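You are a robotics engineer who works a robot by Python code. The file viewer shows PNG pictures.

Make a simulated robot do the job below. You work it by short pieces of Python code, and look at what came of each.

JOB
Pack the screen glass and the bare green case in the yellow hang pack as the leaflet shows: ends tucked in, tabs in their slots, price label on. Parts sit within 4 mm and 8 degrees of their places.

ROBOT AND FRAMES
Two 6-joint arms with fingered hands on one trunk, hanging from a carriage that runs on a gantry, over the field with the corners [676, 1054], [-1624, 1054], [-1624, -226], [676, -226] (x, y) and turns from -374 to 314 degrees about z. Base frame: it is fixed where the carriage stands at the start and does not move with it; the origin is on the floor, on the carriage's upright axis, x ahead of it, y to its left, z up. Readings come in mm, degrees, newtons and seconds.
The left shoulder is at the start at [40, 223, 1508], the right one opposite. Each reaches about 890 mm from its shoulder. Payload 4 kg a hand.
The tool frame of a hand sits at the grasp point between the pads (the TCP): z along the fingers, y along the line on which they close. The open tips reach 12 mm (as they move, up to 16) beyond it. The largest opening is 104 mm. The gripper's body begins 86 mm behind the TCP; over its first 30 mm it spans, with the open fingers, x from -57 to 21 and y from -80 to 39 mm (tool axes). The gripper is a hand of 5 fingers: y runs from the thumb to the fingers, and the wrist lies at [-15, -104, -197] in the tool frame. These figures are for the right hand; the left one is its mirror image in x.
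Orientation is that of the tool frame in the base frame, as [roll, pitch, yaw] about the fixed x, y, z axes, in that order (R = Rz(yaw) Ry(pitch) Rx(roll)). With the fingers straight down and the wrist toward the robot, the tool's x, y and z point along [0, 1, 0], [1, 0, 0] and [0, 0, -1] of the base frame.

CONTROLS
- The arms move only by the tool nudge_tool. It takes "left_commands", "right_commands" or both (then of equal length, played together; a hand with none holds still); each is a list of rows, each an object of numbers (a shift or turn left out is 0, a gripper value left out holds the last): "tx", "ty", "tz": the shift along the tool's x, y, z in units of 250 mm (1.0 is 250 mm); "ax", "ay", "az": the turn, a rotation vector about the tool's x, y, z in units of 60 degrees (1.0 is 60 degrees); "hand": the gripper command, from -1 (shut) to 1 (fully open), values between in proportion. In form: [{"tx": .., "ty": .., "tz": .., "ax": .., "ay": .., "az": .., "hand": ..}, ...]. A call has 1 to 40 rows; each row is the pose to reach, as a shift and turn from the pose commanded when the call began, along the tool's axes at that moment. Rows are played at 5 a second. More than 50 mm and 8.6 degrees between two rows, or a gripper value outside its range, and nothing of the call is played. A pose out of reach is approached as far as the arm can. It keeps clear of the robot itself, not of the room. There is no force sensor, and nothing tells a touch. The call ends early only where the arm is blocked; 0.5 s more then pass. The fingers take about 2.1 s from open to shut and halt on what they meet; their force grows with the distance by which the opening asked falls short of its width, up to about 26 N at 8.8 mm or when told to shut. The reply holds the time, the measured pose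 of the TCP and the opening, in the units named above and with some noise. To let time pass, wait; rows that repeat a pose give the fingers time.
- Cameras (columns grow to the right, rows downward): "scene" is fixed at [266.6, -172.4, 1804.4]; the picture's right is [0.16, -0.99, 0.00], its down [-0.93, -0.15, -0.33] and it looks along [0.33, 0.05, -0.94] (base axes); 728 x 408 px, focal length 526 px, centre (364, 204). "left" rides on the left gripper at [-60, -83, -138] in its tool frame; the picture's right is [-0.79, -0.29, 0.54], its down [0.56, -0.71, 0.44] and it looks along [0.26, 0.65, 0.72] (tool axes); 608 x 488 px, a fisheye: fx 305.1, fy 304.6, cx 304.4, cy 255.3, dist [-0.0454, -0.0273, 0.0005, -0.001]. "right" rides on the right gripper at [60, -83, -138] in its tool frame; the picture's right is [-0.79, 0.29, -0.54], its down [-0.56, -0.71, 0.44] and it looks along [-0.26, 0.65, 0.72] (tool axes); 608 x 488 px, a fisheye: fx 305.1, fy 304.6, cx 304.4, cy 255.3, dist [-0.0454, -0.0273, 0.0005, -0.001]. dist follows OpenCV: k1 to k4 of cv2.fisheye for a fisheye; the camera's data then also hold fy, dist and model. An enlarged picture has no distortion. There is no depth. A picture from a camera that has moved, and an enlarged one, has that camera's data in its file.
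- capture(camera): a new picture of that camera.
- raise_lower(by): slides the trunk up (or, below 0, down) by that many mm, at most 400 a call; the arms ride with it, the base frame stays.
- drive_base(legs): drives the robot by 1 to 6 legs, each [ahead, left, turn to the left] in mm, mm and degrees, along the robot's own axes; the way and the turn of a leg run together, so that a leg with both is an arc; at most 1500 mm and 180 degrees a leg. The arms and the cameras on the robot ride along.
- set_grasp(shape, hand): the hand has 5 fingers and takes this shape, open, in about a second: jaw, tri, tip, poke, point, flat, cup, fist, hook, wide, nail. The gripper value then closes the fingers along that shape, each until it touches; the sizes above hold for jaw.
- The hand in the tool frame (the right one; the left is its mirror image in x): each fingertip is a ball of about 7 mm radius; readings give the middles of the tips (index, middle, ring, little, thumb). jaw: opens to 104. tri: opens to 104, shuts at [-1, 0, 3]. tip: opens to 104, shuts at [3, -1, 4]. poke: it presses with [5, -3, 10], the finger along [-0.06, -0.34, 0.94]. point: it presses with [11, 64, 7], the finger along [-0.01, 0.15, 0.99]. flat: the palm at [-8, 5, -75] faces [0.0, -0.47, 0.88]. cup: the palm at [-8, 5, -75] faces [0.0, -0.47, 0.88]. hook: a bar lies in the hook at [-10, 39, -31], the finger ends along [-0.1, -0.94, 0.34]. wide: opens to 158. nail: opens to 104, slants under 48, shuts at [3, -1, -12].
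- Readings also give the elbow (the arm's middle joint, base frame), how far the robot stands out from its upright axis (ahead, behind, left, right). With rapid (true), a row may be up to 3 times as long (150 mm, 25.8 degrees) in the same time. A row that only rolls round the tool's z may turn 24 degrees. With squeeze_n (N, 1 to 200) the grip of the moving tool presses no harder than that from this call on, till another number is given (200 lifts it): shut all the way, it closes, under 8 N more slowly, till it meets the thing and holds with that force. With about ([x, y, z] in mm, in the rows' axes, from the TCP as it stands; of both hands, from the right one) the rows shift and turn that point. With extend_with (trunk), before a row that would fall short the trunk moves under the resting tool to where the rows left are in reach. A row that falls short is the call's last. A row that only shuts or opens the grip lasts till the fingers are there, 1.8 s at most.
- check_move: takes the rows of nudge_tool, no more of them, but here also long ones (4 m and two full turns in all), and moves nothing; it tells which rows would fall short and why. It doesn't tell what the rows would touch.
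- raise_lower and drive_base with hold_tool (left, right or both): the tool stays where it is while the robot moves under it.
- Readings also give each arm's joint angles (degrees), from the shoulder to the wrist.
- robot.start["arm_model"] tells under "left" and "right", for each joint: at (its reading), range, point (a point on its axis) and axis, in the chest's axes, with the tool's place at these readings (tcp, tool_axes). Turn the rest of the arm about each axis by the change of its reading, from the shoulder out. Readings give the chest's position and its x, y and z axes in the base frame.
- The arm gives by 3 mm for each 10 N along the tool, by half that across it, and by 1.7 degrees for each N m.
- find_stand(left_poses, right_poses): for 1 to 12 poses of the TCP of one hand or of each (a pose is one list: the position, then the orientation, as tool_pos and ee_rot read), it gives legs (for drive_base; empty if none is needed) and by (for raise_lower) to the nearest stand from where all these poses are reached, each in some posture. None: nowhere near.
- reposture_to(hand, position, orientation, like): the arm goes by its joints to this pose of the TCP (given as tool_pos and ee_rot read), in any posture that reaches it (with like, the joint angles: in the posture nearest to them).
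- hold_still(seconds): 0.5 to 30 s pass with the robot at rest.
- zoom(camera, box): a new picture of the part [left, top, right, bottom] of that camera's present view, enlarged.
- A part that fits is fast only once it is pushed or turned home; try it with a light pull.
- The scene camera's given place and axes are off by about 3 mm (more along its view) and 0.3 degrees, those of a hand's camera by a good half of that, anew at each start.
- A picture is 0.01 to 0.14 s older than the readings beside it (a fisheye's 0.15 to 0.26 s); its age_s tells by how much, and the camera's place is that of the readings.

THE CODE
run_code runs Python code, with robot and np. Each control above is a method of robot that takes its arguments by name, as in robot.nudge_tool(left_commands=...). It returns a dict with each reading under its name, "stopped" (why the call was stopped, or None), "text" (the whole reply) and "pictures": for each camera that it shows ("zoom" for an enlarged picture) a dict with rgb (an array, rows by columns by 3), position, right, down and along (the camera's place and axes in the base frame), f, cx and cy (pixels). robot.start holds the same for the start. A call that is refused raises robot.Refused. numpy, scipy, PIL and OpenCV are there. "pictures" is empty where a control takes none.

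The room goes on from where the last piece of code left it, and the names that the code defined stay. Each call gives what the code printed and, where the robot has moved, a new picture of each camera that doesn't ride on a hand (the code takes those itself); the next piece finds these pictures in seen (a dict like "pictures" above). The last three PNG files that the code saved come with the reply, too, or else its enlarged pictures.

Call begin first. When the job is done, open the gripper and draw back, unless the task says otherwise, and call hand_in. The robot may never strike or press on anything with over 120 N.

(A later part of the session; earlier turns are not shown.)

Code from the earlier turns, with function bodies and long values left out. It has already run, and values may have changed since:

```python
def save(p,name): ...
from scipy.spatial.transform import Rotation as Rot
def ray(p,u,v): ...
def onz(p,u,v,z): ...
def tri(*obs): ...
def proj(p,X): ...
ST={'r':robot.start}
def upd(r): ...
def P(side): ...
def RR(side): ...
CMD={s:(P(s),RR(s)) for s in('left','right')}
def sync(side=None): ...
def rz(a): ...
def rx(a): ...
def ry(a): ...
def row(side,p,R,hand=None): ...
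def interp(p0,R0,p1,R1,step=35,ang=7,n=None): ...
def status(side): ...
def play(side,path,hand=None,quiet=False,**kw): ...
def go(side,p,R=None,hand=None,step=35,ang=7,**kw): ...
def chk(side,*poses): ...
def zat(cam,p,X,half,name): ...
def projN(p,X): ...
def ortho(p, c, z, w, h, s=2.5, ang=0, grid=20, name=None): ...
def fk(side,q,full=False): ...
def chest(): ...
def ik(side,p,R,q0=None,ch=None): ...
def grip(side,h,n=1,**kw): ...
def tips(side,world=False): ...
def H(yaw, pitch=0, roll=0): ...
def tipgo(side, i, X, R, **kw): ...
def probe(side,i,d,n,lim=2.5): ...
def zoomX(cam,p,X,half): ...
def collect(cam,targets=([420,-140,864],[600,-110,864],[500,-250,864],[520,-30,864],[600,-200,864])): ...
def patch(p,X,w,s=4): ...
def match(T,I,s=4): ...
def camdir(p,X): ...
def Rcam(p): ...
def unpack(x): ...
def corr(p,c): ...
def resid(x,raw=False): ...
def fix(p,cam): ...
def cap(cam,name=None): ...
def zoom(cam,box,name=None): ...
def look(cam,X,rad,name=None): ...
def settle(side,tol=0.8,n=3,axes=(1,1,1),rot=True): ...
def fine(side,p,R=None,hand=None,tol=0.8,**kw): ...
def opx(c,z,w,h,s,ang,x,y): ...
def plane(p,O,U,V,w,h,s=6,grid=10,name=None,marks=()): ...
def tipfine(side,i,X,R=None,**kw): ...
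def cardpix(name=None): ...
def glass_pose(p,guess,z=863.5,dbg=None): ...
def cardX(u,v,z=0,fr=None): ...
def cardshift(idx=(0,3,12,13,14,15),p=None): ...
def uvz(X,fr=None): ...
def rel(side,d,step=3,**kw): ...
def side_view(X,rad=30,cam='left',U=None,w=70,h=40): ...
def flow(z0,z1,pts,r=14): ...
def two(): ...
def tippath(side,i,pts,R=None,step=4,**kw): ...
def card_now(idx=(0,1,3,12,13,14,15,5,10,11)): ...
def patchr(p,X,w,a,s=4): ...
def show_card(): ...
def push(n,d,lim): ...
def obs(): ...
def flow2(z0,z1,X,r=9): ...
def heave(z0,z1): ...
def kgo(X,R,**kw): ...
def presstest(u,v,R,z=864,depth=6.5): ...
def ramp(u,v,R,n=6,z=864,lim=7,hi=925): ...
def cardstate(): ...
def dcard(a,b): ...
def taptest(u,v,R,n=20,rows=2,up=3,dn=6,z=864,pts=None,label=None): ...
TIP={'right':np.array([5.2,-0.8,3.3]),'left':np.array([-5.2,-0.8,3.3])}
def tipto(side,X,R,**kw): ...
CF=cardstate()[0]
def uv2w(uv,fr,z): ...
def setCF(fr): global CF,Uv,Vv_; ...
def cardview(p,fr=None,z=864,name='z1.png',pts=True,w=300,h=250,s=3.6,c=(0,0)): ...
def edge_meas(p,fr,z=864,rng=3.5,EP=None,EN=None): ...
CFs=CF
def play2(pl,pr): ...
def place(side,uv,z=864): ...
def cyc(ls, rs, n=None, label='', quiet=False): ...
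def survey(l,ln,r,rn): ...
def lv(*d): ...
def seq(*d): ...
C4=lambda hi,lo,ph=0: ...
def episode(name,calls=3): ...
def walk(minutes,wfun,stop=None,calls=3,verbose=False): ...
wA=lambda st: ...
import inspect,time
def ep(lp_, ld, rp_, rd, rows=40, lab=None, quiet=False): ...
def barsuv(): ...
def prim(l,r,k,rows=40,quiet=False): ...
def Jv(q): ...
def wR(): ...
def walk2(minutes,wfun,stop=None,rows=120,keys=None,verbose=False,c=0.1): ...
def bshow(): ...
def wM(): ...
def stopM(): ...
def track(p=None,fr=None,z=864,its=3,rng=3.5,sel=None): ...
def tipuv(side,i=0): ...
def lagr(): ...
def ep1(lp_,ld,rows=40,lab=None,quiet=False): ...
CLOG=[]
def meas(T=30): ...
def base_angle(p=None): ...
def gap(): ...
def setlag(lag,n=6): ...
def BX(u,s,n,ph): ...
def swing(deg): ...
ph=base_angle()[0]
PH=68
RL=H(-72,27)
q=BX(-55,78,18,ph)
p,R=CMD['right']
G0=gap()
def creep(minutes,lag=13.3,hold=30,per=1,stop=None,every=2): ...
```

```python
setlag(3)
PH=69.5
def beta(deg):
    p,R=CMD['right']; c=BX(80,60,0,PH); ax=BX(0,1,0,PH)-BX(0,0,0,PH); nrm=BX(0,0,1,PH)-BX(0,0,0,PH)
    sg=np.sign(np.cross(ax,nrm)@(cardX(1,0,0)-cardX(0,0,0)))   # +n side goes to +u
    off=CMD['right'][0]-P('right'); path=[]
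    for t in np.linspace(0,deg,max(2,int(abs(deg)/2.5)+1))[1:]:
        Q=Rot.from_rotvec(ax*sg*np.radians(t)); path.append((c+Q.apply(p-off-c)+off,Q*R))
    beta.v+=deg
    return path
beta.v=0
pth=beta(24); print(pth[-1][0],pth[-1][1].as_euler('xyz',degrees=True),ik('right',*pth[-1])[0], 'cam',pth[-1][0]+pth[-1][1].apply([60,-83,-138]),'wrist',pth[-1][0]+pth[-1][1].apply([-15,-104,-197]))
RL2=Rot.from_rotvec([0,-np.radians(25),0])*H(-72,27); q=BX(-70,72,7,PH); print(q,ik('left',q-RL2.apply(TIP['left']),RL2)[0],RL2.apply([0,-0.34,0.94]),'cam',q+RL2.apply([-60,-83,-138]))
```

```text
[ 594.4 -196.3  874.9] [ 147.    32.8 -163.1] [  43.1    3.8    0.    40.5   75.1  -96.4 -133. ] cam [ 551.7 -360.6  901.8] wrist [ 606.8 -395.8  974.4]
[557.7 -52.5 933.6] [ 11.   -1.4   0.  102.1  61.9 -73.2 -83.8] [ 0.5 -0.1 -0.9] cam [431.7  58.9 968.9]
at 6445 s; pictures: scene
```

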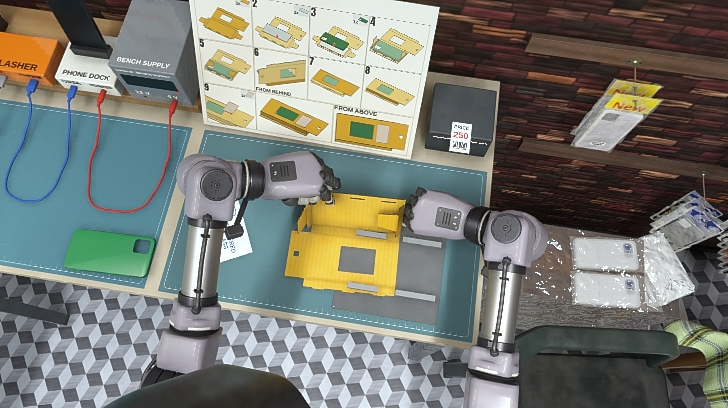

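```python
def ltip(u,s,n=7): return BX(u,s,n,PH)-RL2.apply(TIP['left'])
print(uvz(tips('left',True)[0]))
go('left',ltip(-66,74,8),RL2,quiet=True,step=6,ang=4); settle('left')
ok=play('right',pth,quiet=True); upd(robot.hold_still(seconds=0.5)); print(ok,lagr())
G0=gap()+0; print(G0)
G0=gap()-1
for L in (5,9,12.5):
    e=setlag(L)
    if e is None: break
    meas(15); print(e,gap(),base_angle(),'left lag',P('left')-CMD['left'][0],tips('left',False)[0])
z=look('left',[560,-210,915],70,'z2.png'); z=look('scene',[550,-150,895],150,'z1.png'); bshow()
```

```text
[-48.8  31.1 939.3]
True [ 1.2 -4.5  1.4]
80.08702110849825
rate [-2.4 -0.1 -2. ] centre -4.2 lag [ 0.7 -5.1  1.7]
4.90000000000002 79.93778745089978 (np.float64(71.5), np.float64(69.5)) left lag [ 1.2  0.2 -0.9] [-5.7  1.7  4.2]
rate [-4.5 -0.6 -2.9] centre -7.1 lag [ 1.  -9.7  2. ]
9.449999999999989 78.89317768728364 (np.float64(72.0), np.float64(68.5)) left lag [-0.5 -0.   0.7] [-5.7  1.7  4.2]
rate [-4.8 -1.1 -2.5] centre -7.1 lag [  0.9 -12.3   2. ]
12.300000000000011 78.73025648377565 (np.float64(72.0), np.float64(68.5)) left lag [-0.6 -0.2  0.7] [-5.7  1.7  4.2]
bar1 [  -6.1 -105. ] [ 49.6 -97.8] bar2 [ 79.6 -99.3] bar3 [-1.4 -6.3] [54.6  1. ] bar4 [84.5 -0.5] [155.9 -14.1]
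at 6507 s; pictures: scene, z2.png, z1.png
```

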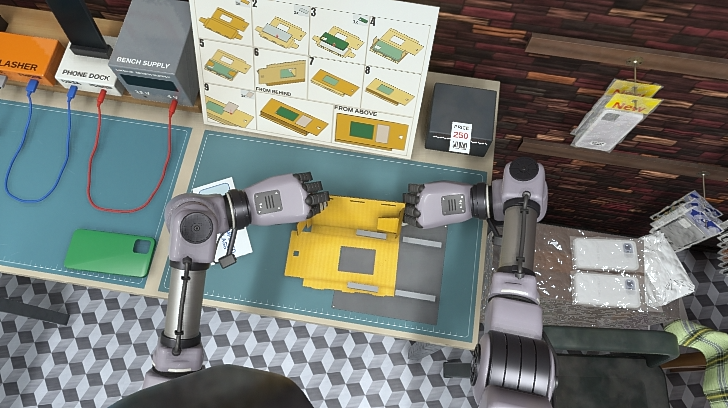

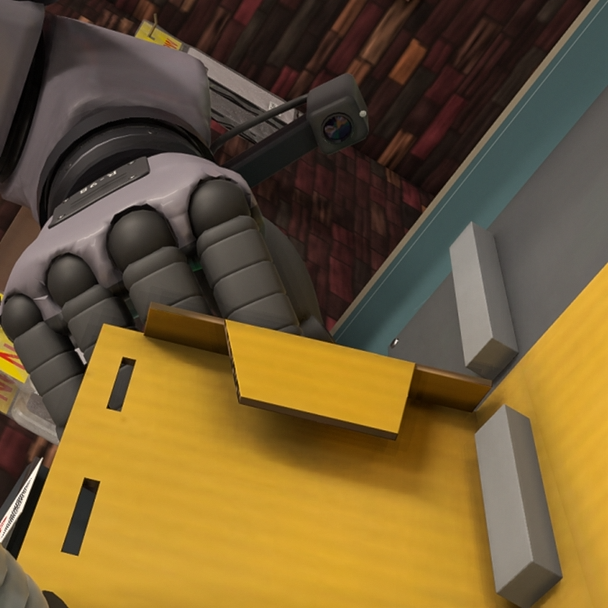

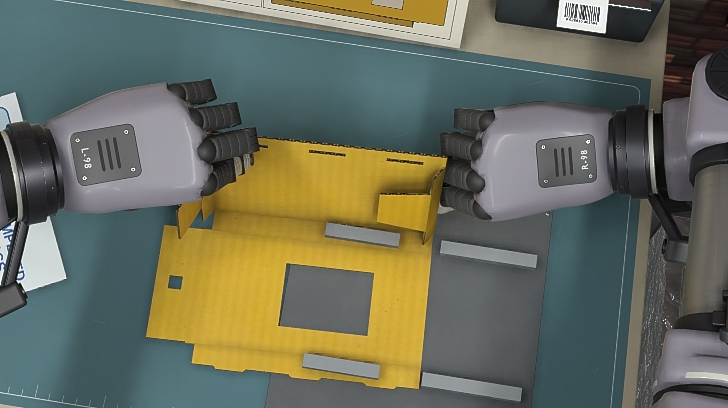

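```python
def creep(minutes,lag=13.3,hold=30,stop=None,every=2):
    t0=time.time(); k=0; acc=[]
    while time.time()-t0<minutes*60:
        e=-lagr()[1]
        if e<lag-0.6:
            p,R=CMD['right']
            if not play('right',[(p+np.array([0,np.clip(lag-e+0.2,0,2.0),0]),R)],quiet=True): break
        ul=uvz(tips('left',True)[0])[0]
        if ul>creep.UL+0.8:
            p,R=CMD['left']
            if (p-P('left'))[1]<5 and not play('left',[(p+np.array([0,min(ul-creep.UL,1.2),0]),R)],quiet=True): break
        a=CF; T0=creep.T
        upd(robot.hold_still(seconds=hold))
        b=track()
        if b is None or track.info[1]>0.2: print('track trouble',track.info); break
        setCF(b); creep.T=ST['r']['t']; d=dcard(a,b)*1000/(creep.T-T0); q=barsuv(); CLOG.append((creep.T,dcard(CFs,CF),d,lagr())); acc.append(d); k+=1
        if k%every==0:
            d=np.mean(acc,0); acc=[]
            print('rate',d,'c',round(d[0]+d[2]*0.89,1),'lag',lagr(),'L',P('left')-CMD['left'][0],round(ul),'gap',round(gap(),1),'B',base_angle()[0],'b1',q[1][1],'b3',q[3][3],'th',round(CF[1],2))
        if abs(lagr()[1])<lag-5 or gap()<G0-4.5: print('load dropped',lagr(),gap()); break
        if stop and stop(): print('goal'); break
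    bshow(); print(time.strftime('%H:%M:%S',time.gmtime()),'sim',ST['r']['t'])
creep.UL=-68; creep.T=ST['r']['t']; creep(6)
```

```text
rate [-4.  -0.3 -1.8] c -5.7 lag [  1.1 -13.3   2.1] L [-0.6 -2.8  0.2] -63 gap 78.7 B 72.0 b1 [ -5.2 -95. ] b3 [54.3 -8.9] th 2.76
rate [-2.4 -0.5 -1.9] c -4.1 lag [  1.1 -13.    2.3] L [-0.  -1.2  0.9] -62 gap 78.4 B 72.0 b1 [ -4.8 -95. ] b3 [54.5 -8.8] th 2.64
rate [-2.1 -0.3 -1.9] c -3.8 lag [  1.2 -12.8   2.4] L [ 0.8 -2.1  0.6] -67 gap 78.2 B 72.0 b1 [ -4.5 -95. ] b3 [54.6 -8.6] th 2.52
rate [-2.2 -0.4 -2.2] c -4.1 lag [ -0.1 -13.4   3.3] L [-1.  -2.7  0.8] -69 gap 76.9 B 73.0 b1 [ -4.2 -95. ] b3 [54.8 -8.5] th 2.39
rate [-2.6 -0.4 -2.4] c -4.8 lag [ -0.5 -13.9   3.9] L [-1.  -3.3  0.9] -67 gap 77.4 B 73.0 b1 [ -3.8 -95. ] b3 [55.  -8.3] th 2.24
bar1 [  -4. -105.] [ 51.7 -97.1] bar2 [ 81.7 -98.2] bar3 [-0.4 -6.1] [55.4  1.8] bar4 [85.4  0.6] [157.  -12.1]
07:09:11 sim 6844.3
at 6844 s; pictures: scene, 5041_zoom.png, 5044_zoom.png, 5047_zoom.png
```

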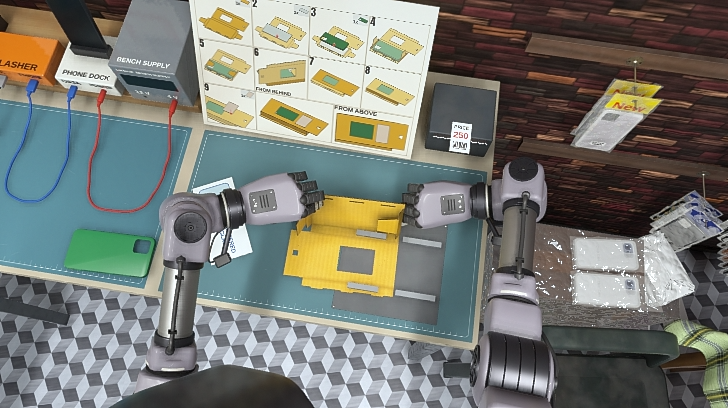

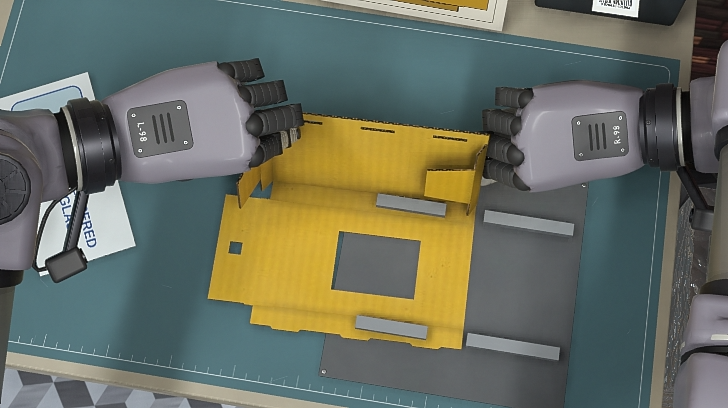

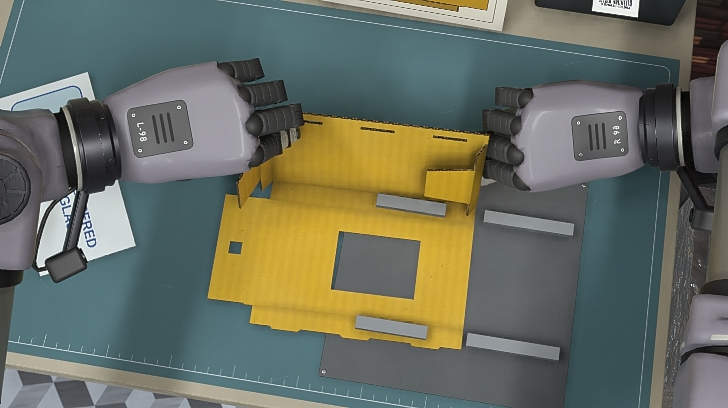

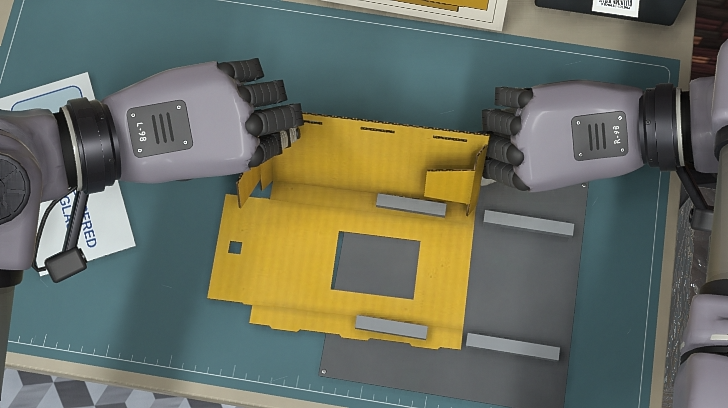

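```python
setlag(2.5); PH=71
sdir=BX(0,1,0,PH)-BX(0,0,0,PH)
p,R=CMD['right']; go('right',p+np.array([0,-3,0]),R,quiet=True); go('right',p+np.array([0,-3,0])+13*sdir,R,quiet=True,step=5)
go('left',ltip(-66,64,7.5),RL2,quiet=True,step=4); settle('left')
print(setlag(5),gap()); G0=gap()-1
print(setlag(13),gap()); creep.T=ST['r']['t']; setCF(track()); creep(5)
z=look('left',[560,-210,915],70,'z2.png')
```

```text
5.249999999999972 76.2266158594606
12.899999999999977 75.33103840863559
rate [-5.2  0.2 -2. ] c -7.0 lag [ -2.  -13.2   1.1] L [-2.8 -4.5  0.7] -60 gap 74.1 B 75.5 b1 [ -2.9 -95. ] b3 [55.4 -8.1] th 1.99
rate [-4.1 -0.4 -2.8] c -6.6 lag [ -1.4 -13.2   0.2] L [-2.7 -5.5  0.4] -60 gap 74.2 B 75.5 b1 [ -2.4 -95. ] b3 [55.7 -7.9] th 1.82
rate [-2.5 -0.3 -2.5] c -4.8 lag [ -1.5 -12.9   0.2] L [-2.6 -5.4  0.5] -60 gap 73.9 B 75.5 b1 [ -2. -95.] b3 [55.9 -7.7] th 1.66
rate [-8.8  0.6 -1.9] c -10.5 lag [ -0.2 -11.7   1.8] L [-3.  -4.8  1.4] -61 gap 71.3 B 76.5 b1 [ -1.3 -95. ] b3 [56.4 -7.7] th 1.55
load dropped [ -0.  -12.    2.1] 69.95470801530682
bar1 [  -1.1 -105.1] [ 54.4 -96.5] bar2 [ 84.4 -97.2] bar3 [ 1.2 -6.2] [57.   2.4] bar4 [86.9  1.6] [158.7 -10.2]
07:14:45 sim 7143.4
at 7143 s; pictures: scene, z2.png
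```

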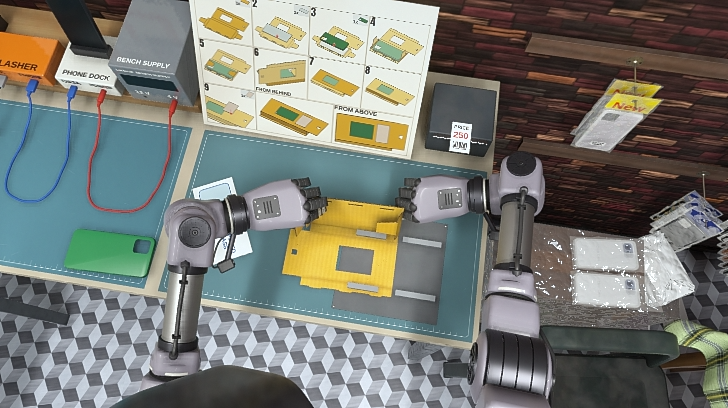

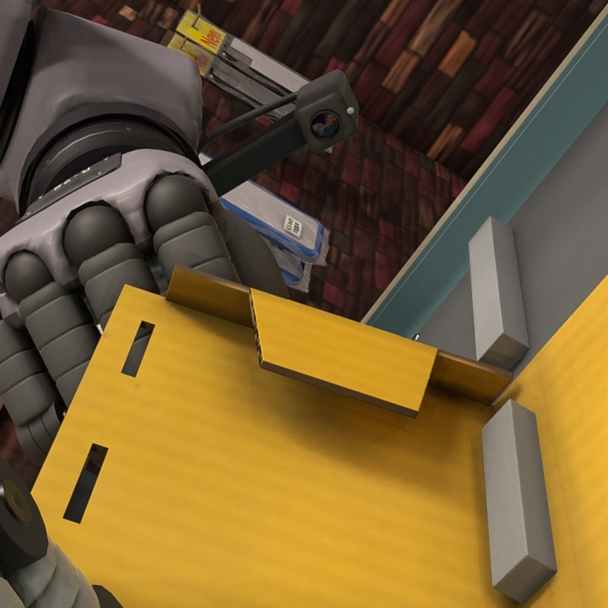

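```python
def edge_tool(ph,xs=(7,-10)):
    R=RR('right'); p=P('right'); A=R.inv().apply(BX(79.3,0,0,ph)-p); D=R.inv().apply(BX(0,1,0,ph)-BX(0,0,0,ph))
    return [(round(float((x-A[0])/D[0]),1),np.round(A+D*(x-A[0])/D[0],1)) for x in xs]
ph=base_angle()[0]; print(ph,edge_tool(ph))
def Eframe(ph):
    U=cardX(1,0,0)-cardX(0,0,0); s=BX(0,1,0,ph)-BX(0,0,0,ph); n=BX(0,0,1,ph)-BX(0,0,0,ph)
    return Rot.from_matrix(np.c_[U,s,n])
print(np.linalg.det(Eframe(70).as_matrix()))
print((Eframe(70).inv()*CMD['right'][1]).as_matrix().round(2)); print((Eframe(ph).inv()*RR('right')).as_matrix().round(2))
print('left tip in E',Eframe(ph).inv().apply(tips('left',True)[0]-BX(0,0,0,ph)),tips('left',False)[0],TIP['left'],np.degrees((RR('left')*CMD['left'][1].inv()).as_rotvec()),np.degrees((RR('right')*CMD['right'][1].inv()).as_rotvec()))
print(ST['r']['chest position'],ST['r']['right_joint angles'],ST['r']['left_joint angles'])
```

```text
77.0 [(74.8, array([  7. ,  34.9, -49.6])), (98.9, array([-10. ,  43.2, -64.4]))]
0.9999999999999999
[[ 0.2 -0.7 -0.7]
 [-0.8  0.3 -0.6]
 [ 0.6  0.6 -0.5]]
[[ 0.2 -0.7 -0.7]
 [-0.7  0.3 -0.6]
 [ 0.7  0.6 -0.4]]
left tip in E [-61.   65.6   6.5] [-5.7  2.6  3.2] [-5.2 -0.8  3.3] [-0.4  0.5 -0.5] [0.8 0.4 0.9]
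[15.0, -115.1, 1327.1] [44.6, 3.2, 0.0, 39.9, 75.6, -97.3, -131.9] [10.0, -1.4, 0.0, 102.3, 62.5, -73.4, -84.3]
at 7143 s; pictures: none, as the robot has not moved
```

```python
def creep(minutes,lag=13.3,hold=30,stop=None,every=2,thT=0.0):
    t0=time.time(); k=0; acc=[]; ph=base_angle()[0]
    while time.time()-t0<minutes*60:
        E=Eframe(ph).as_matrix(); s_,n_=E[:,1],E[:,2]
        sc,ct=edge_tool(ph)[0]; p,R=CMD['right']; dp=np.zeros(3); Q=Rot.identity()
        e=-lagr()[1]
        if e<lag-0.6: dp[1]+=np.clip(lag-e+0.2,0,2.0)
        if e>lag+1.2: dp[1]-=e-lag
        if ct[2]<-49: dp+=n_*1.0
        if ct[2]>-40: dp-=n_*1.0
        if sc>creep.SR+3: dp-=s_*0.8
        if sc<creep.SR-3: dp+=s_*0.8
        if k%2==0 and k>0:
            w=np.mean([c[2][2] for c in CLOG[-2:]]); wd=np.clip(-3*(CF[1]-thT),-3,3); db=float(np.clip(0.6*(w-wd),-1.2,1.2))
            if abs(db)>0.3 and 8<beta.v+db<32:
                Q=Rot.from_rotvec(s_*np.radians(db)); beta.v+=db
                c=BX(80,sc,0,ph); dp+=c+Q.apply(P('right')-c)-P('right')
        if np.abs(dp).max()>0.05 or Q.magnitude()>0:
            if not play('right',[(p+dp,Q*R)],quiet=True): break
        L=Eframe(ph).inv().apply(tips('left',True)[0]-BX(0,0,0,ph)); p,R=CMD['left']; dl=np.zeros(3); ll=p-P('left')
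        if L[0]>creep.UL+0.8 and ll[1]<6: dl[1]+=min(L[0]-creep.UL,1.0)
        if ph>creep.PH+2 and -ll@n_<5: dl-=0.7*n_
        if ph<creep.PH-2: dl+=0.7*n_
        if L[1]>creep.SL+3: dl-=0.7*s_
        if L[1]<creep.SL-3: dl+=0.7*s_
        if np.abs(dl).max()>0.05 and not play('left',[(p+dl,R)],quiet=True): break
        a=CF; T0=creep.T
        upd(robot.hold_still(seconds=hold))
        b=track()
        if b is None or track.info[1]>0.2: print('track trouble',track.info); break
        setCF(b); creep.T=ST['r']['t']; d=dcard(a,b)*1000/(creep.T-T0); q=barsuv(); CLOG.append((creep.T,dcard(CFs,CF),d,lagr())); acc.append(d); k+=1
        ph=base_angle()[0]; sc,ct=edge_tool(ph)[0]
        if k%every==0:
            d=np.mean(acc,0); acc=[]
            print(d,'c',round(d[0]+d[2]*0.89,1),'lag',lagr(),'L',P('left')-CMD['left'][0],L[:2].round(),'ct',sc,ct[1:],'B',ph,'be',round(beta.v,1),'b1',q[1][1],'b3',q[3][3],'th',round(CF[1],2))
        if abs(lagr()[1])<lag-5 or ct[2]<-62 or not 60<ph<84: print('load dropped',lagr(),ct,ph); break
        if stop and stop(): print('goal'); break
    bshow(); print(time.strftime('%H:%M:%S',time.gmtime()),'sim',ST['r']['t'])
# sign check: a turn about +s takes +n toward +u
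E=Eframe(75).as_matrix(); print(np.cross(E[:,1],E[:,2])@E[:,0])
creep.UL=-63; creep.PH=75; creep.SR=73; creep.SL=65; creep.T=ST['r']['t']; creep(10,stop=lambda:barsuv()[3][3][0]>70)
```

```text
0.9999999999999993
[-4.4  0.3 -7.3] c -10.9 lag [  2.2 -14.1   4. ] L [-4.2 -4.4  1. ] [-63.  66.] ct 78.1 [ 36.9 -50.8] B 78.0 be 24 b1 [  0.2 -95.1] b3 [57.  -7.2] th 1.0
[-2.8 -1.  -8. ] c -9.9 lag [  3.7 -13.7   5.1] L [-4.5 -4.4  1.2] [-62.  65.] ct 78.0 [ 36.8 -50.9] B 78.0 be 22.8 b1 [  1.2 -95. ] b3 [57.3 -6.6] th 0.5
[-2.5  0.3 -8.1] c -9.8 lag [  5.3 -13.3   4.8] L [-5.8 -3.4  0.2] [-63.  65.] ct 77.2 [ 36.8 -51.8] B 78.0 be 21.6 b1 [  2.2 -95. ] b3 [57.5 -6.1] th -0.01
[-3.   2.4 -4.2] c -6.8 lag [  4.5 -13.6   7.3] L [-6.2 -3.3  0.4] [-63.  64.] ct 76.5 [ 35.7 -49.8] B 79.0 be 20.4 b1 [  2.8 -95.2] b3 [57.7 -6. ] th -0.27
[-3.6  4.1 -4.5] c -7.6 lag [  4.8 -14.7   7.3] L [-6. -4. -0.] [-61.  66.] ct 75.4 [ 36.1 -49.6] B 80.0 be 19.2 b1 [  3.5 -95.4] b3 [57.9 -6. ] th -0.54
[-3.   3.9 -4. ] c -6.6 lag [  7.5 -13.    7.3] L [-6.2 -5.8  1.7] [-61.  65.] ct 76.7 [ 37.  -51.6] B 80.5 be 18.0 b1 [  4.1 -95.6] b3 [58.2 -6. ] th -0.79
[-3.4  4.6 -4.7] c -7.6 lag [  7.4 -12.7   7.8] L [-5.5 -5.6  1.7] [-63.  66.] ct 74.9 [ 35.7 -50. ] B 81.0 be 16.8 b1 [  4.8 -95.9] b3 [58.4 -6. ] th -1.08
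bar1 [   5.3 -106. ] [ 60.4 -94.8] bar2 [ 90.4 -94.2] bar3 [ 3.  -7.1] [58.3  4. ] bar4 [88.3  4.7] [160.5  -3.8]
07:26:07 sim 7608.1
at 7608 s; pictures: scene, 5187_zoom.png, 5191_zoom.png, 5195_zoom.png
```

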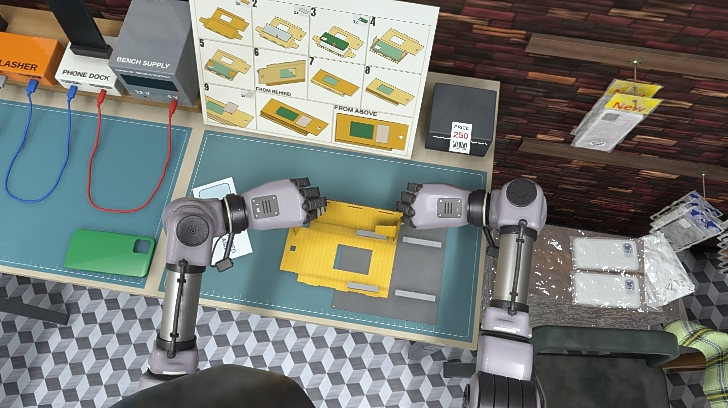

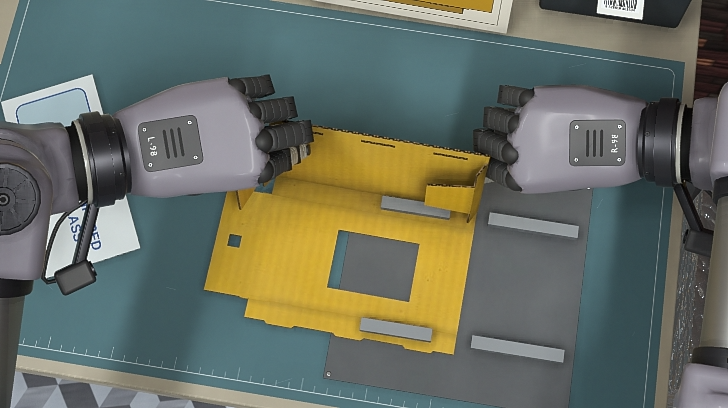

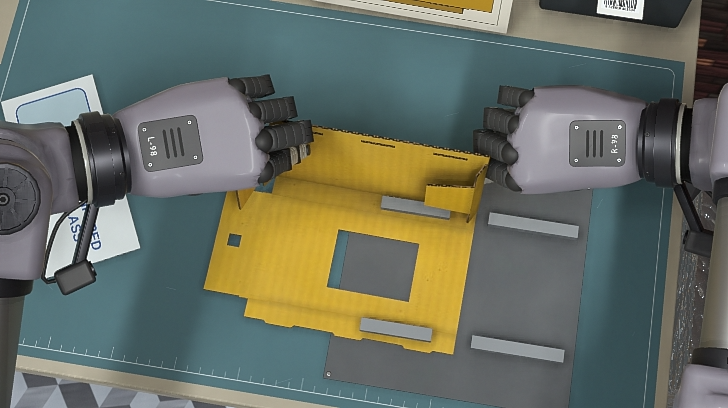

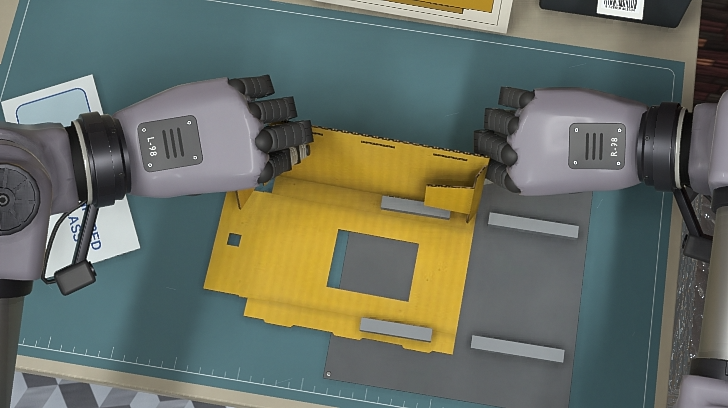

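```python
def force(side,n=1):
    ls=[P(side)-CMD[side][0]]
    for k in range(n-1): upd(robot.hold_still(seconds=0.5)); ls.append(P(side)-CMD[side][0])
    R=CMD[side][1]; return -R.apply(R.inv().apply(np.mean(ls,0))/np.array([0.15,0.15,0.3]))   # force put on the card
def comp(side,F):
    R=CMD[side][1]; return R.apply(R.inv().apply(F)*np.array([0.15,0.15,0.3]))
ph=base_angle()[0]; E=Eframe(ph); print('F now (u,s,n)',E.inv().apply(force('right',3)),'left',E.inv().apply(force('left')))
def setF(Fe,ph,its=3,tol=4):
    E=Eframe(ph)
    for k in range(its):
        F=force('right',2); dF=E.apply(Fe)-F
        if np.abs(dF).max()<tol: break
        d=comp('right',dF)*0.9; p,R=CMD['right']; m=int(np.ceil(np.linalg.norm(d)/2.0))
        if not play('right',[(p+d*(i+1)/m,R) for i in range(m)],quiet=True): return False
    return True
setF([-16,0,6],ph); upd(robot.hold_still(seconds=1)); setCF(track()); ph=base_angle()[0]
print(ph,edge_tool(ph)[0],'F',Eframe(ph).inv().apply(force('right',2)),'left',Eframe(ph).inv().apply(force('left')), Eframe(ph).inv().apply(tips('left',True)[0]-BX(0,0,0,ph)),tips('left',False)[0])
z=look('left',[560,-210,915],70,'z2.png'); z=look('right',BX(-60,70,0,ph),70,'z1.png')
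```

```text
F now (u,s,n) [-61.6 -41.4  63.3] left [-39.8  -2.2 -34.7]
77.5 (75.0, array([  7. ,  36.7, -49.5])) F [-26.    2.8  15.1] left [-21.5  -1.2 -10.7] [-65.7  64.2   5. ] [-5.9  1.9  3.7]
at 7616 s; pictures: scene, z2.png, z1.png
```

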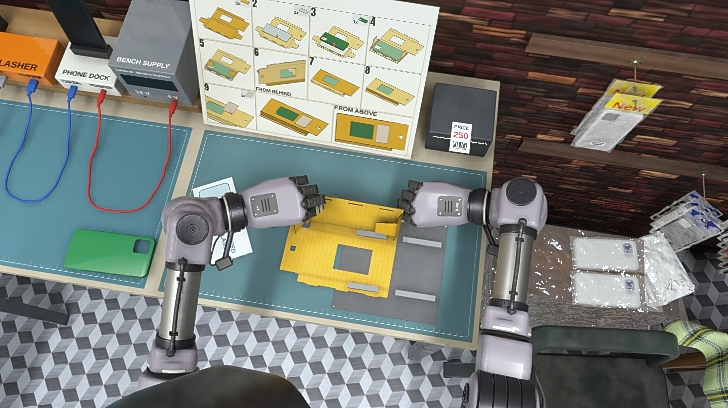

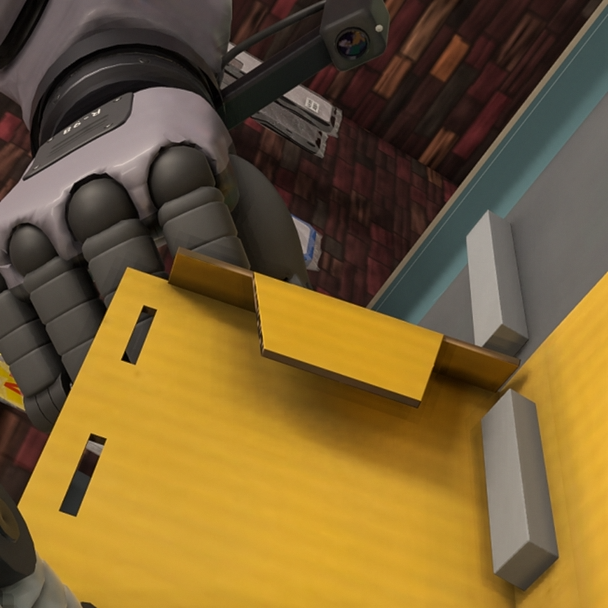

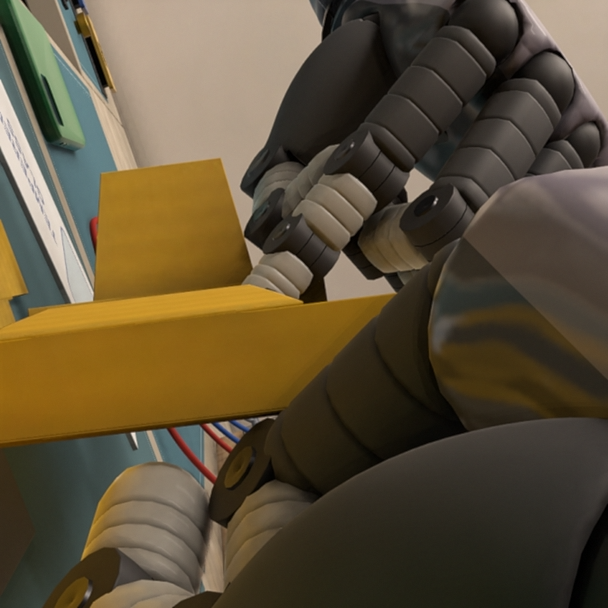

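```python
setF([-4,0,2],ph,its=1); upd(robot.hold_still(seconds=0.5)); print(ST['r']['chest position'],ST['r']['chest axes'],ST['r']['robot x, y, heading'])
def chestdef(side):
    r=ST['r']; A=np.array(r['chest axes']); tilt=np.array([-A[2][1],A[2][0],0])   # small rotation vector of the column
    return np.cross(tilt,P(side)-np.array([r['chest position'][0],r['chest position'][1],2690.]))
def force2(side):
    R=CMD[side][1]; return -R.apply(R.inv().apply(P(side)-CMD[side][0]-chestdef(side))/np.array([0.15,0.15,0.3]))
def creep(minutes,FU=78,hold=30,stop=None,every=2,thT=0.0):
    t0=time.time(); k=0; acc=[]; ph=base_angle()[0]
    while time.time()-t0<minutes*60:
        Er=Eframe(ph); E=Er.as_matrix(); U_,s_,n_=E.T
        Fw=force('right'); F=Er.inv().apply(Fw); F2=Er.inv().apply(force2('right')); dF=np.zeros(3)
        if abs(-F[0]-FU)>3: dF[0]=np.clip(-FU-F[0],-12,12)
        if abs(F2[1])>7: dF[1]=np.clip(-0.5*F2[1],-6,6)
        if k>0:
            w=CLOG[-1][2][2]; wd=np.clip(-4*(CF[1]-thT),-3,3); g=float(np.clip(1.5*(w-wd),-5,5))
            if abs(g)>1.2 and (g<0 or F2[2]<38): dF[2]=g
        if np.linalg.norm(F+dF)>102: dF=(F+dF)*100/np.linalg.norm(F+dF)-F
        p,R=CMD['right']
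        if np.abs(dF).max()>0.1 and not play('right',[(p+comp('right',Er.apply(dF)),R)],quiet=True): break
        L=Er.inv().apply(tips('left',True)[0]-BX(0,0,0,ph)); p,R=CMD['left']; dl=np.zeros(3); FL=Er.inv().apply(force2('left'))
        if L[0]>creep.UL+1 and FL[0]>-10: dl[1]+=0.8
        if FL[0]>3: dl[1]+=0.8
        if np.abs(dl).max()>0.05 and not play('left',[(p+dl,R)],quiet=True): break
        a=CF; T0=creep.T
        upd(robot.hold_still(seconds=hold))
        b=track()
        if b is None or track.info[1]>0.2: print('track trouble',track.info); break
        setCF(b); creep.T=ST['r']['t']; d=dcard(a,b)*1000/(creep.T-T0); q=barsuv(); CLOG.append((creep.T,dcard(CFs,CF),d,lagr())); acc.append(d); k+=1
        ph=base_angle()[0]; sc,ct=edge_tool(ph)[0]; F=Er.inv().apply(force('right'))
        if k%every==0:
            d=np.mean(acc,0); acc=[]
            print(d,'c',round(d[0]+d[2]*0.89,1),'F',F.round(),'F2',Er.inv().apply(force2('right')).round(),'FL',FL.round(),L[:2].round(),'ct',round(sc),round(ct[2]),'B',ph,'b1',q[1][1:3,1],'b3',q[3][[0,3,2],1],'th',round(CF[1],2))
        if -F[0]<FU-35 or ct[2]<-62 or ct[2]>-32 or not 58<ph<86: print('load dropped',F,ct,ph); break
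        if stop and stop(): print('goal'); break
    bshow(); print(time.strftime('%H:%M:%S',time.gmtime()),'sim',ST['r']['t'])
print(chestdef('right'),force2('right'),force2('left'))
setF([-40,0,10],ph,its=2); setF([-76,0,14],ph,its=2); print(chestdef('right'),ST['r']['chest position'])
setCF(track()); creep.T=ST['r']['t']; creep(6,stop=lambda:barsuv()[3][3][0]>70)
```

```text
[14.5, -114.0, 1327.9] [[1.0, -0.001, -0.0002], [0.001, 1.0, -0.0008], [0.0002, 0.0008, 1.0]] [14.8, -115.8, 0.0]
[-0.4 -1.4 -0. ] [-8.6  4.5 -3.7] [ 1.2 -2.  -0.8]
[ 0.2 -5.6  0.3] [14.8, -115.6, 1326.9]
Traceback (most recent call last):
  File "code155", line 38, in <module>
    setCF(track()); creep.T=ST['r']['t']; creep(6,stop=lambda:barsuv()[3][3][0]>70)
                                          ~~~~~^^^^^^^^^^^^^^^^^^^^^^^^^^^^^^^^^^^^
  File "code155", line 21, in creep
    if L[0]>creep.UL+1 and FL[0]>-10: dl[1]+=0.8
            ^^^^^^^^
AttributeError: 'function' object has no attribute 'UL'
at 7625 s; pictures: scene, 5226_zoom.png
```

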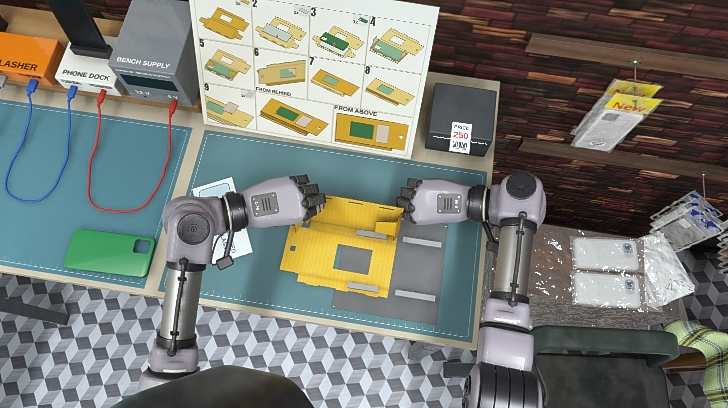

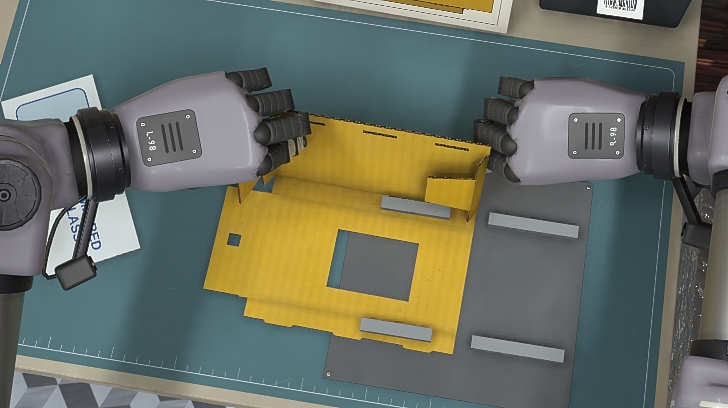

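```python
creep.UL=-64; creep.T=ST['r']['t']; creep(7,stop=lambda:barsuv()[3][3][0]>70)
```

```text
[-4.8  1.   0.7] c -4.1 F [-75.   2.  18.] F2 [-41.  -5.  12.] FL [14.  2. -3.] [-66.  64.] ct 78 -53 B 76.0 b1 [-96.1 -95.1] b3 [-7.3 -6.2  3.8] th -1.11
[-3.5  0.2  0.2] c -3.3 F [-77.   5.  13.] F2 [-42.  -2.   7.] FL [11.  5. -6.] [-67.  63.] ct 80 -56 B 76.5 b1 [-96.2 -95.1] b3 [-7.3 -6.2  3.8] th -1.09
[-3.1  0.1  0.1] c -3.0 F [-69.   1.   9.] F2 [-33.  -7.   4.] FL [ 8.  6. -8.] [-65.  63.] ct 81 -59 B 76.5 b1 [-96.2 -95.1] b3 [-7.3 -6.2  3.8] th -1.09
load dropped [-71.   -2.6  16.7] [  7.   37.4 -63.3] 76.5
bar1 [   6.  -106.2] [ 61.1 -95.1] bar2 [ 91.1 -94.5] bar3 [ 4.  -7.3] [59.3  3.8] bar4 [89.3  4.3] [161.4  -4.3]
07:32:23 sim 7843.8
at 7844 s; pictures: scene, 5252_zoom.png, 5257_zoom.png, 5262_zoom.png
```

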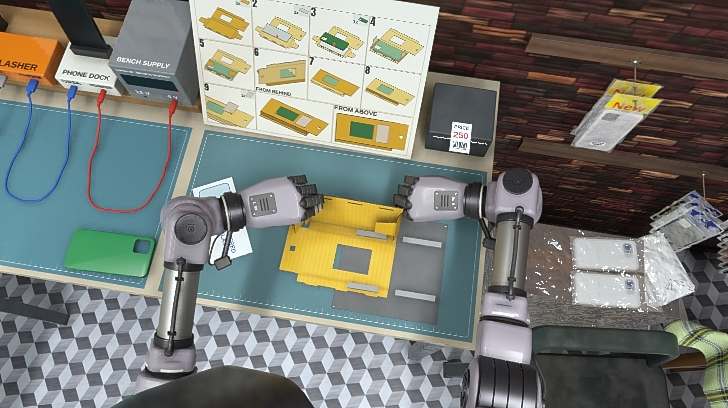

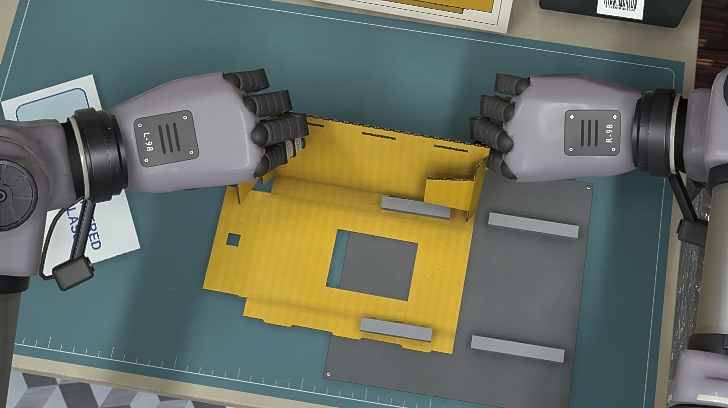

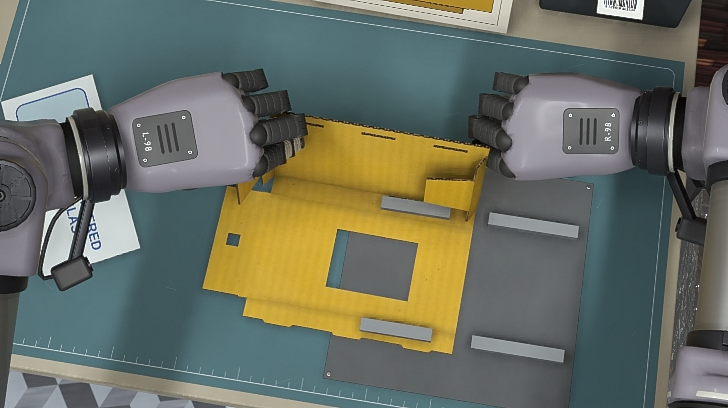

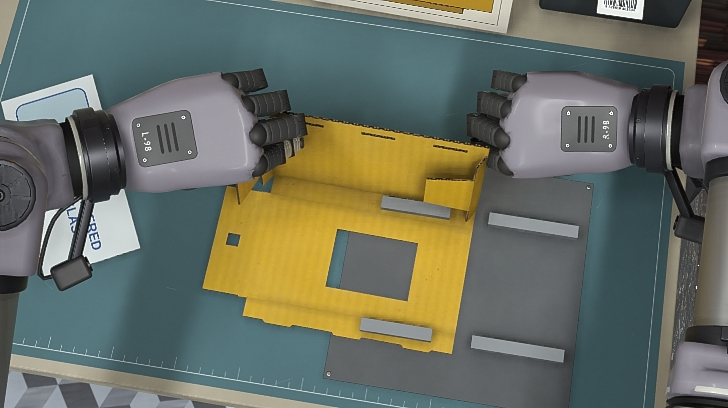

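```python
def seat(be,s,ph,zc=-46,back=1.0):
    # fist pose with the edge on the index phalanx
    E=Eframe(ph); Q=E*Rot.from_rotvec([0,np.radians(be),0])*Q0
    return BX(79.3+back,s,0,ph)-Q.apply([7,35.5+0.15*(-49-zc),zc]),Q
ph=base_angle()[0]
Q0=Rot.from_rotvec([0,-np.radians(beta.v),0])*Eframe(74).inv()*CMD['right'][1]
print(beta.v,Q0.as_matrix().round(2))
setF([-8,0,2],ph,its=3); upd(robot.hold_still(seconds=0.5)); setCF(track()); ph=base_angle()[0]; print(ph,edge_tool(ph)[0])
p,R=seat(8,58,ph,back=2); beta.v=8; print(p-CMD['right'][0],np.degrees((R*CMD['right'][1].inv()).magnitude()))
go('right',p,R,quiet=True,step=3,ang=2.5); upd(robot.hold_still(seconds=0.5)); setCF(track()); ph=base_angle()[0]; print(ph,edge_tool(ph))
def show():
    ph=base_angle()[0]; Er=Eframe(ph); print('   F',Er.inv().apply(force('right')).round(),'F2',Er.inv().apply(force2('right')).round(),'FL',Er.inv().apply(force2('left')).round(),'B',ph,edge_tool(ph)[0],'tilt',ST['r']['chest axes'][2])
show(); setF([-30,0,4],ph,its=3); show()
```

```text
15.600000000000005 [[-0.  -0.9 -0.4]
 [-0.7  0.3 -0.6]
 [ 0.7  0.3 -0.7]]
76.5 (81.9, array([  7. ,  35.7, -59.5]))
[-10.1 -17.7 -10.3] 8.020358636586648
74.0 [(56.2, array([  7. ,  34. , -42.5])), (78.2, array([-10. ,  40.2, -55. ]))]
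   F [ 6. -4. -1.] F2 [ 6. -4. -1.] FL [ 0. -3.  2.] B 74.0 (56.2, array([  7. ,  34. , -42.5])) tilt [0.0, 0.0, 1.0]
   F [-27.  -1.   4.] F2 [-13.  -2.   1.] FL [ 2. -9.  6.] B 74.0 (56.6, array([  7. ,  33.6, -43.4])) tilt [0.0, 0.0013, 1.0]
at 7855 s; pictures: scene, 5272_zoom.png, 5276_zoom.png
```

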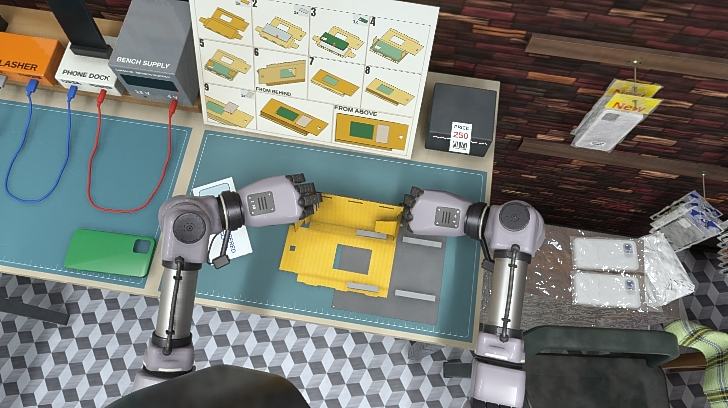

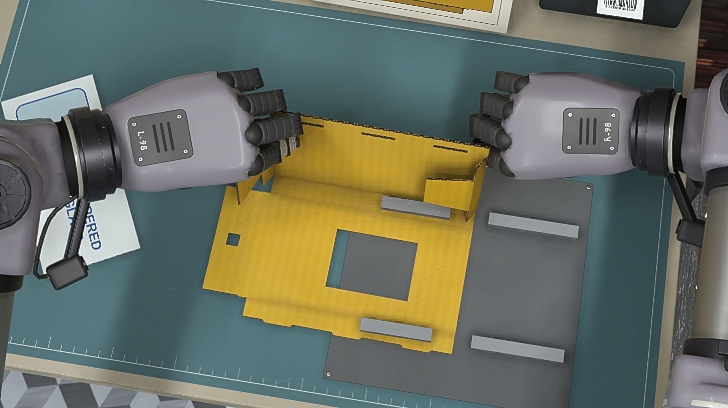

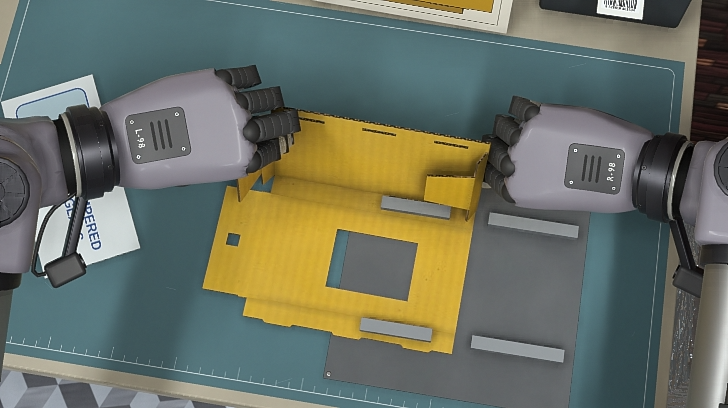

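```python
def pulse(d,pat,rows=80):
    a=track(); p,R=CMD['right']
    play('right',[(p+np.array(d)*pat[k%len(pat)],R) for k in range(rows-1)]+[(p,R)],quiet=True); upd(robot.hold_still(seconds=0.5))
    b=track(fr=a); setCF(b); r=dcard(a,b)*1000/(0.2*rows+1); print('pulse',d,pat,r,'centre',round(r[0]+r[2]*.89,1)); return r
meas(12)
setF([-76,0,4],ph,its=3); meas(12); show()
setF([-76,18,4],ph,its=2); meas(12); show()
setF([-76,-20,4],ph,its=2); meas(12); show()
setF([-76,0,4],ph,its=2); pulse([0,-8,0],[1,1,0,0]); show(); bshow()
```

```text
rate [-6.6 -2.   3.4] centre -3.6 lag [-0.8 -5.1  1.3]
rate [-15.6  -5.    7.5] centre -8.9 lag [ -0.2 -12.2   2.7]
   F [-67.  -1.  13.] F2 [-34.  -4.   4.] FL [8. 1. 5.] B 75.5 (61.1, array([  7. ,  34.9, -52.5])) tilt [-0.0002, 0.0032, 1.0]
rate [-12.2  -1.8   4.5] centre -8.2 lag [ -1.8 -12.9   0.8]
   F [-72.  13.   5.] F2 [-35.   7.  -1.] FL [ 3. -8.  6.] B 76.0 (61.5, array([  7. ,  35.2, -52.9])) tilt [0.0002, 0.0036, 1.0]
rate [-13.4  -5.3   5.3] centre -8.7 lag [  0.4 -11.5   2.5]
   F [-64.  -2.  15.] F2 [-32.  -5.   7.] FL [ 4. -2. -4.] B 76.0 (63.0, array([  7. ,  37.2, -63.5])) tilt [-0.0002, 0.003, 1.0]
pulse [0, -8, 0] [1, 1, 0, 0] [-10.   -3.6   3.8] centre -6.7
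   F [-67.  -4.  16.] F2 [-35. -10.  12.] FL [ 7.  1. -1.] B 76.0 (67.8, array([  7. ,  38.7, -69. ])) tilt [0.0002, 0.003, 1.0]
bar1 [   6.3 -105.9] [ 61.4 -95.2] bar2 [ 91.4 -94.9] bar3 [ 4.8 -7. ] [60.2  3.7] bar4 [90.2  4. ] [162.3  -5.1]
at 7932 s; pictures: scene, 5315_zoom.png, 5321_zoom.png, 5326_zoom.png
```

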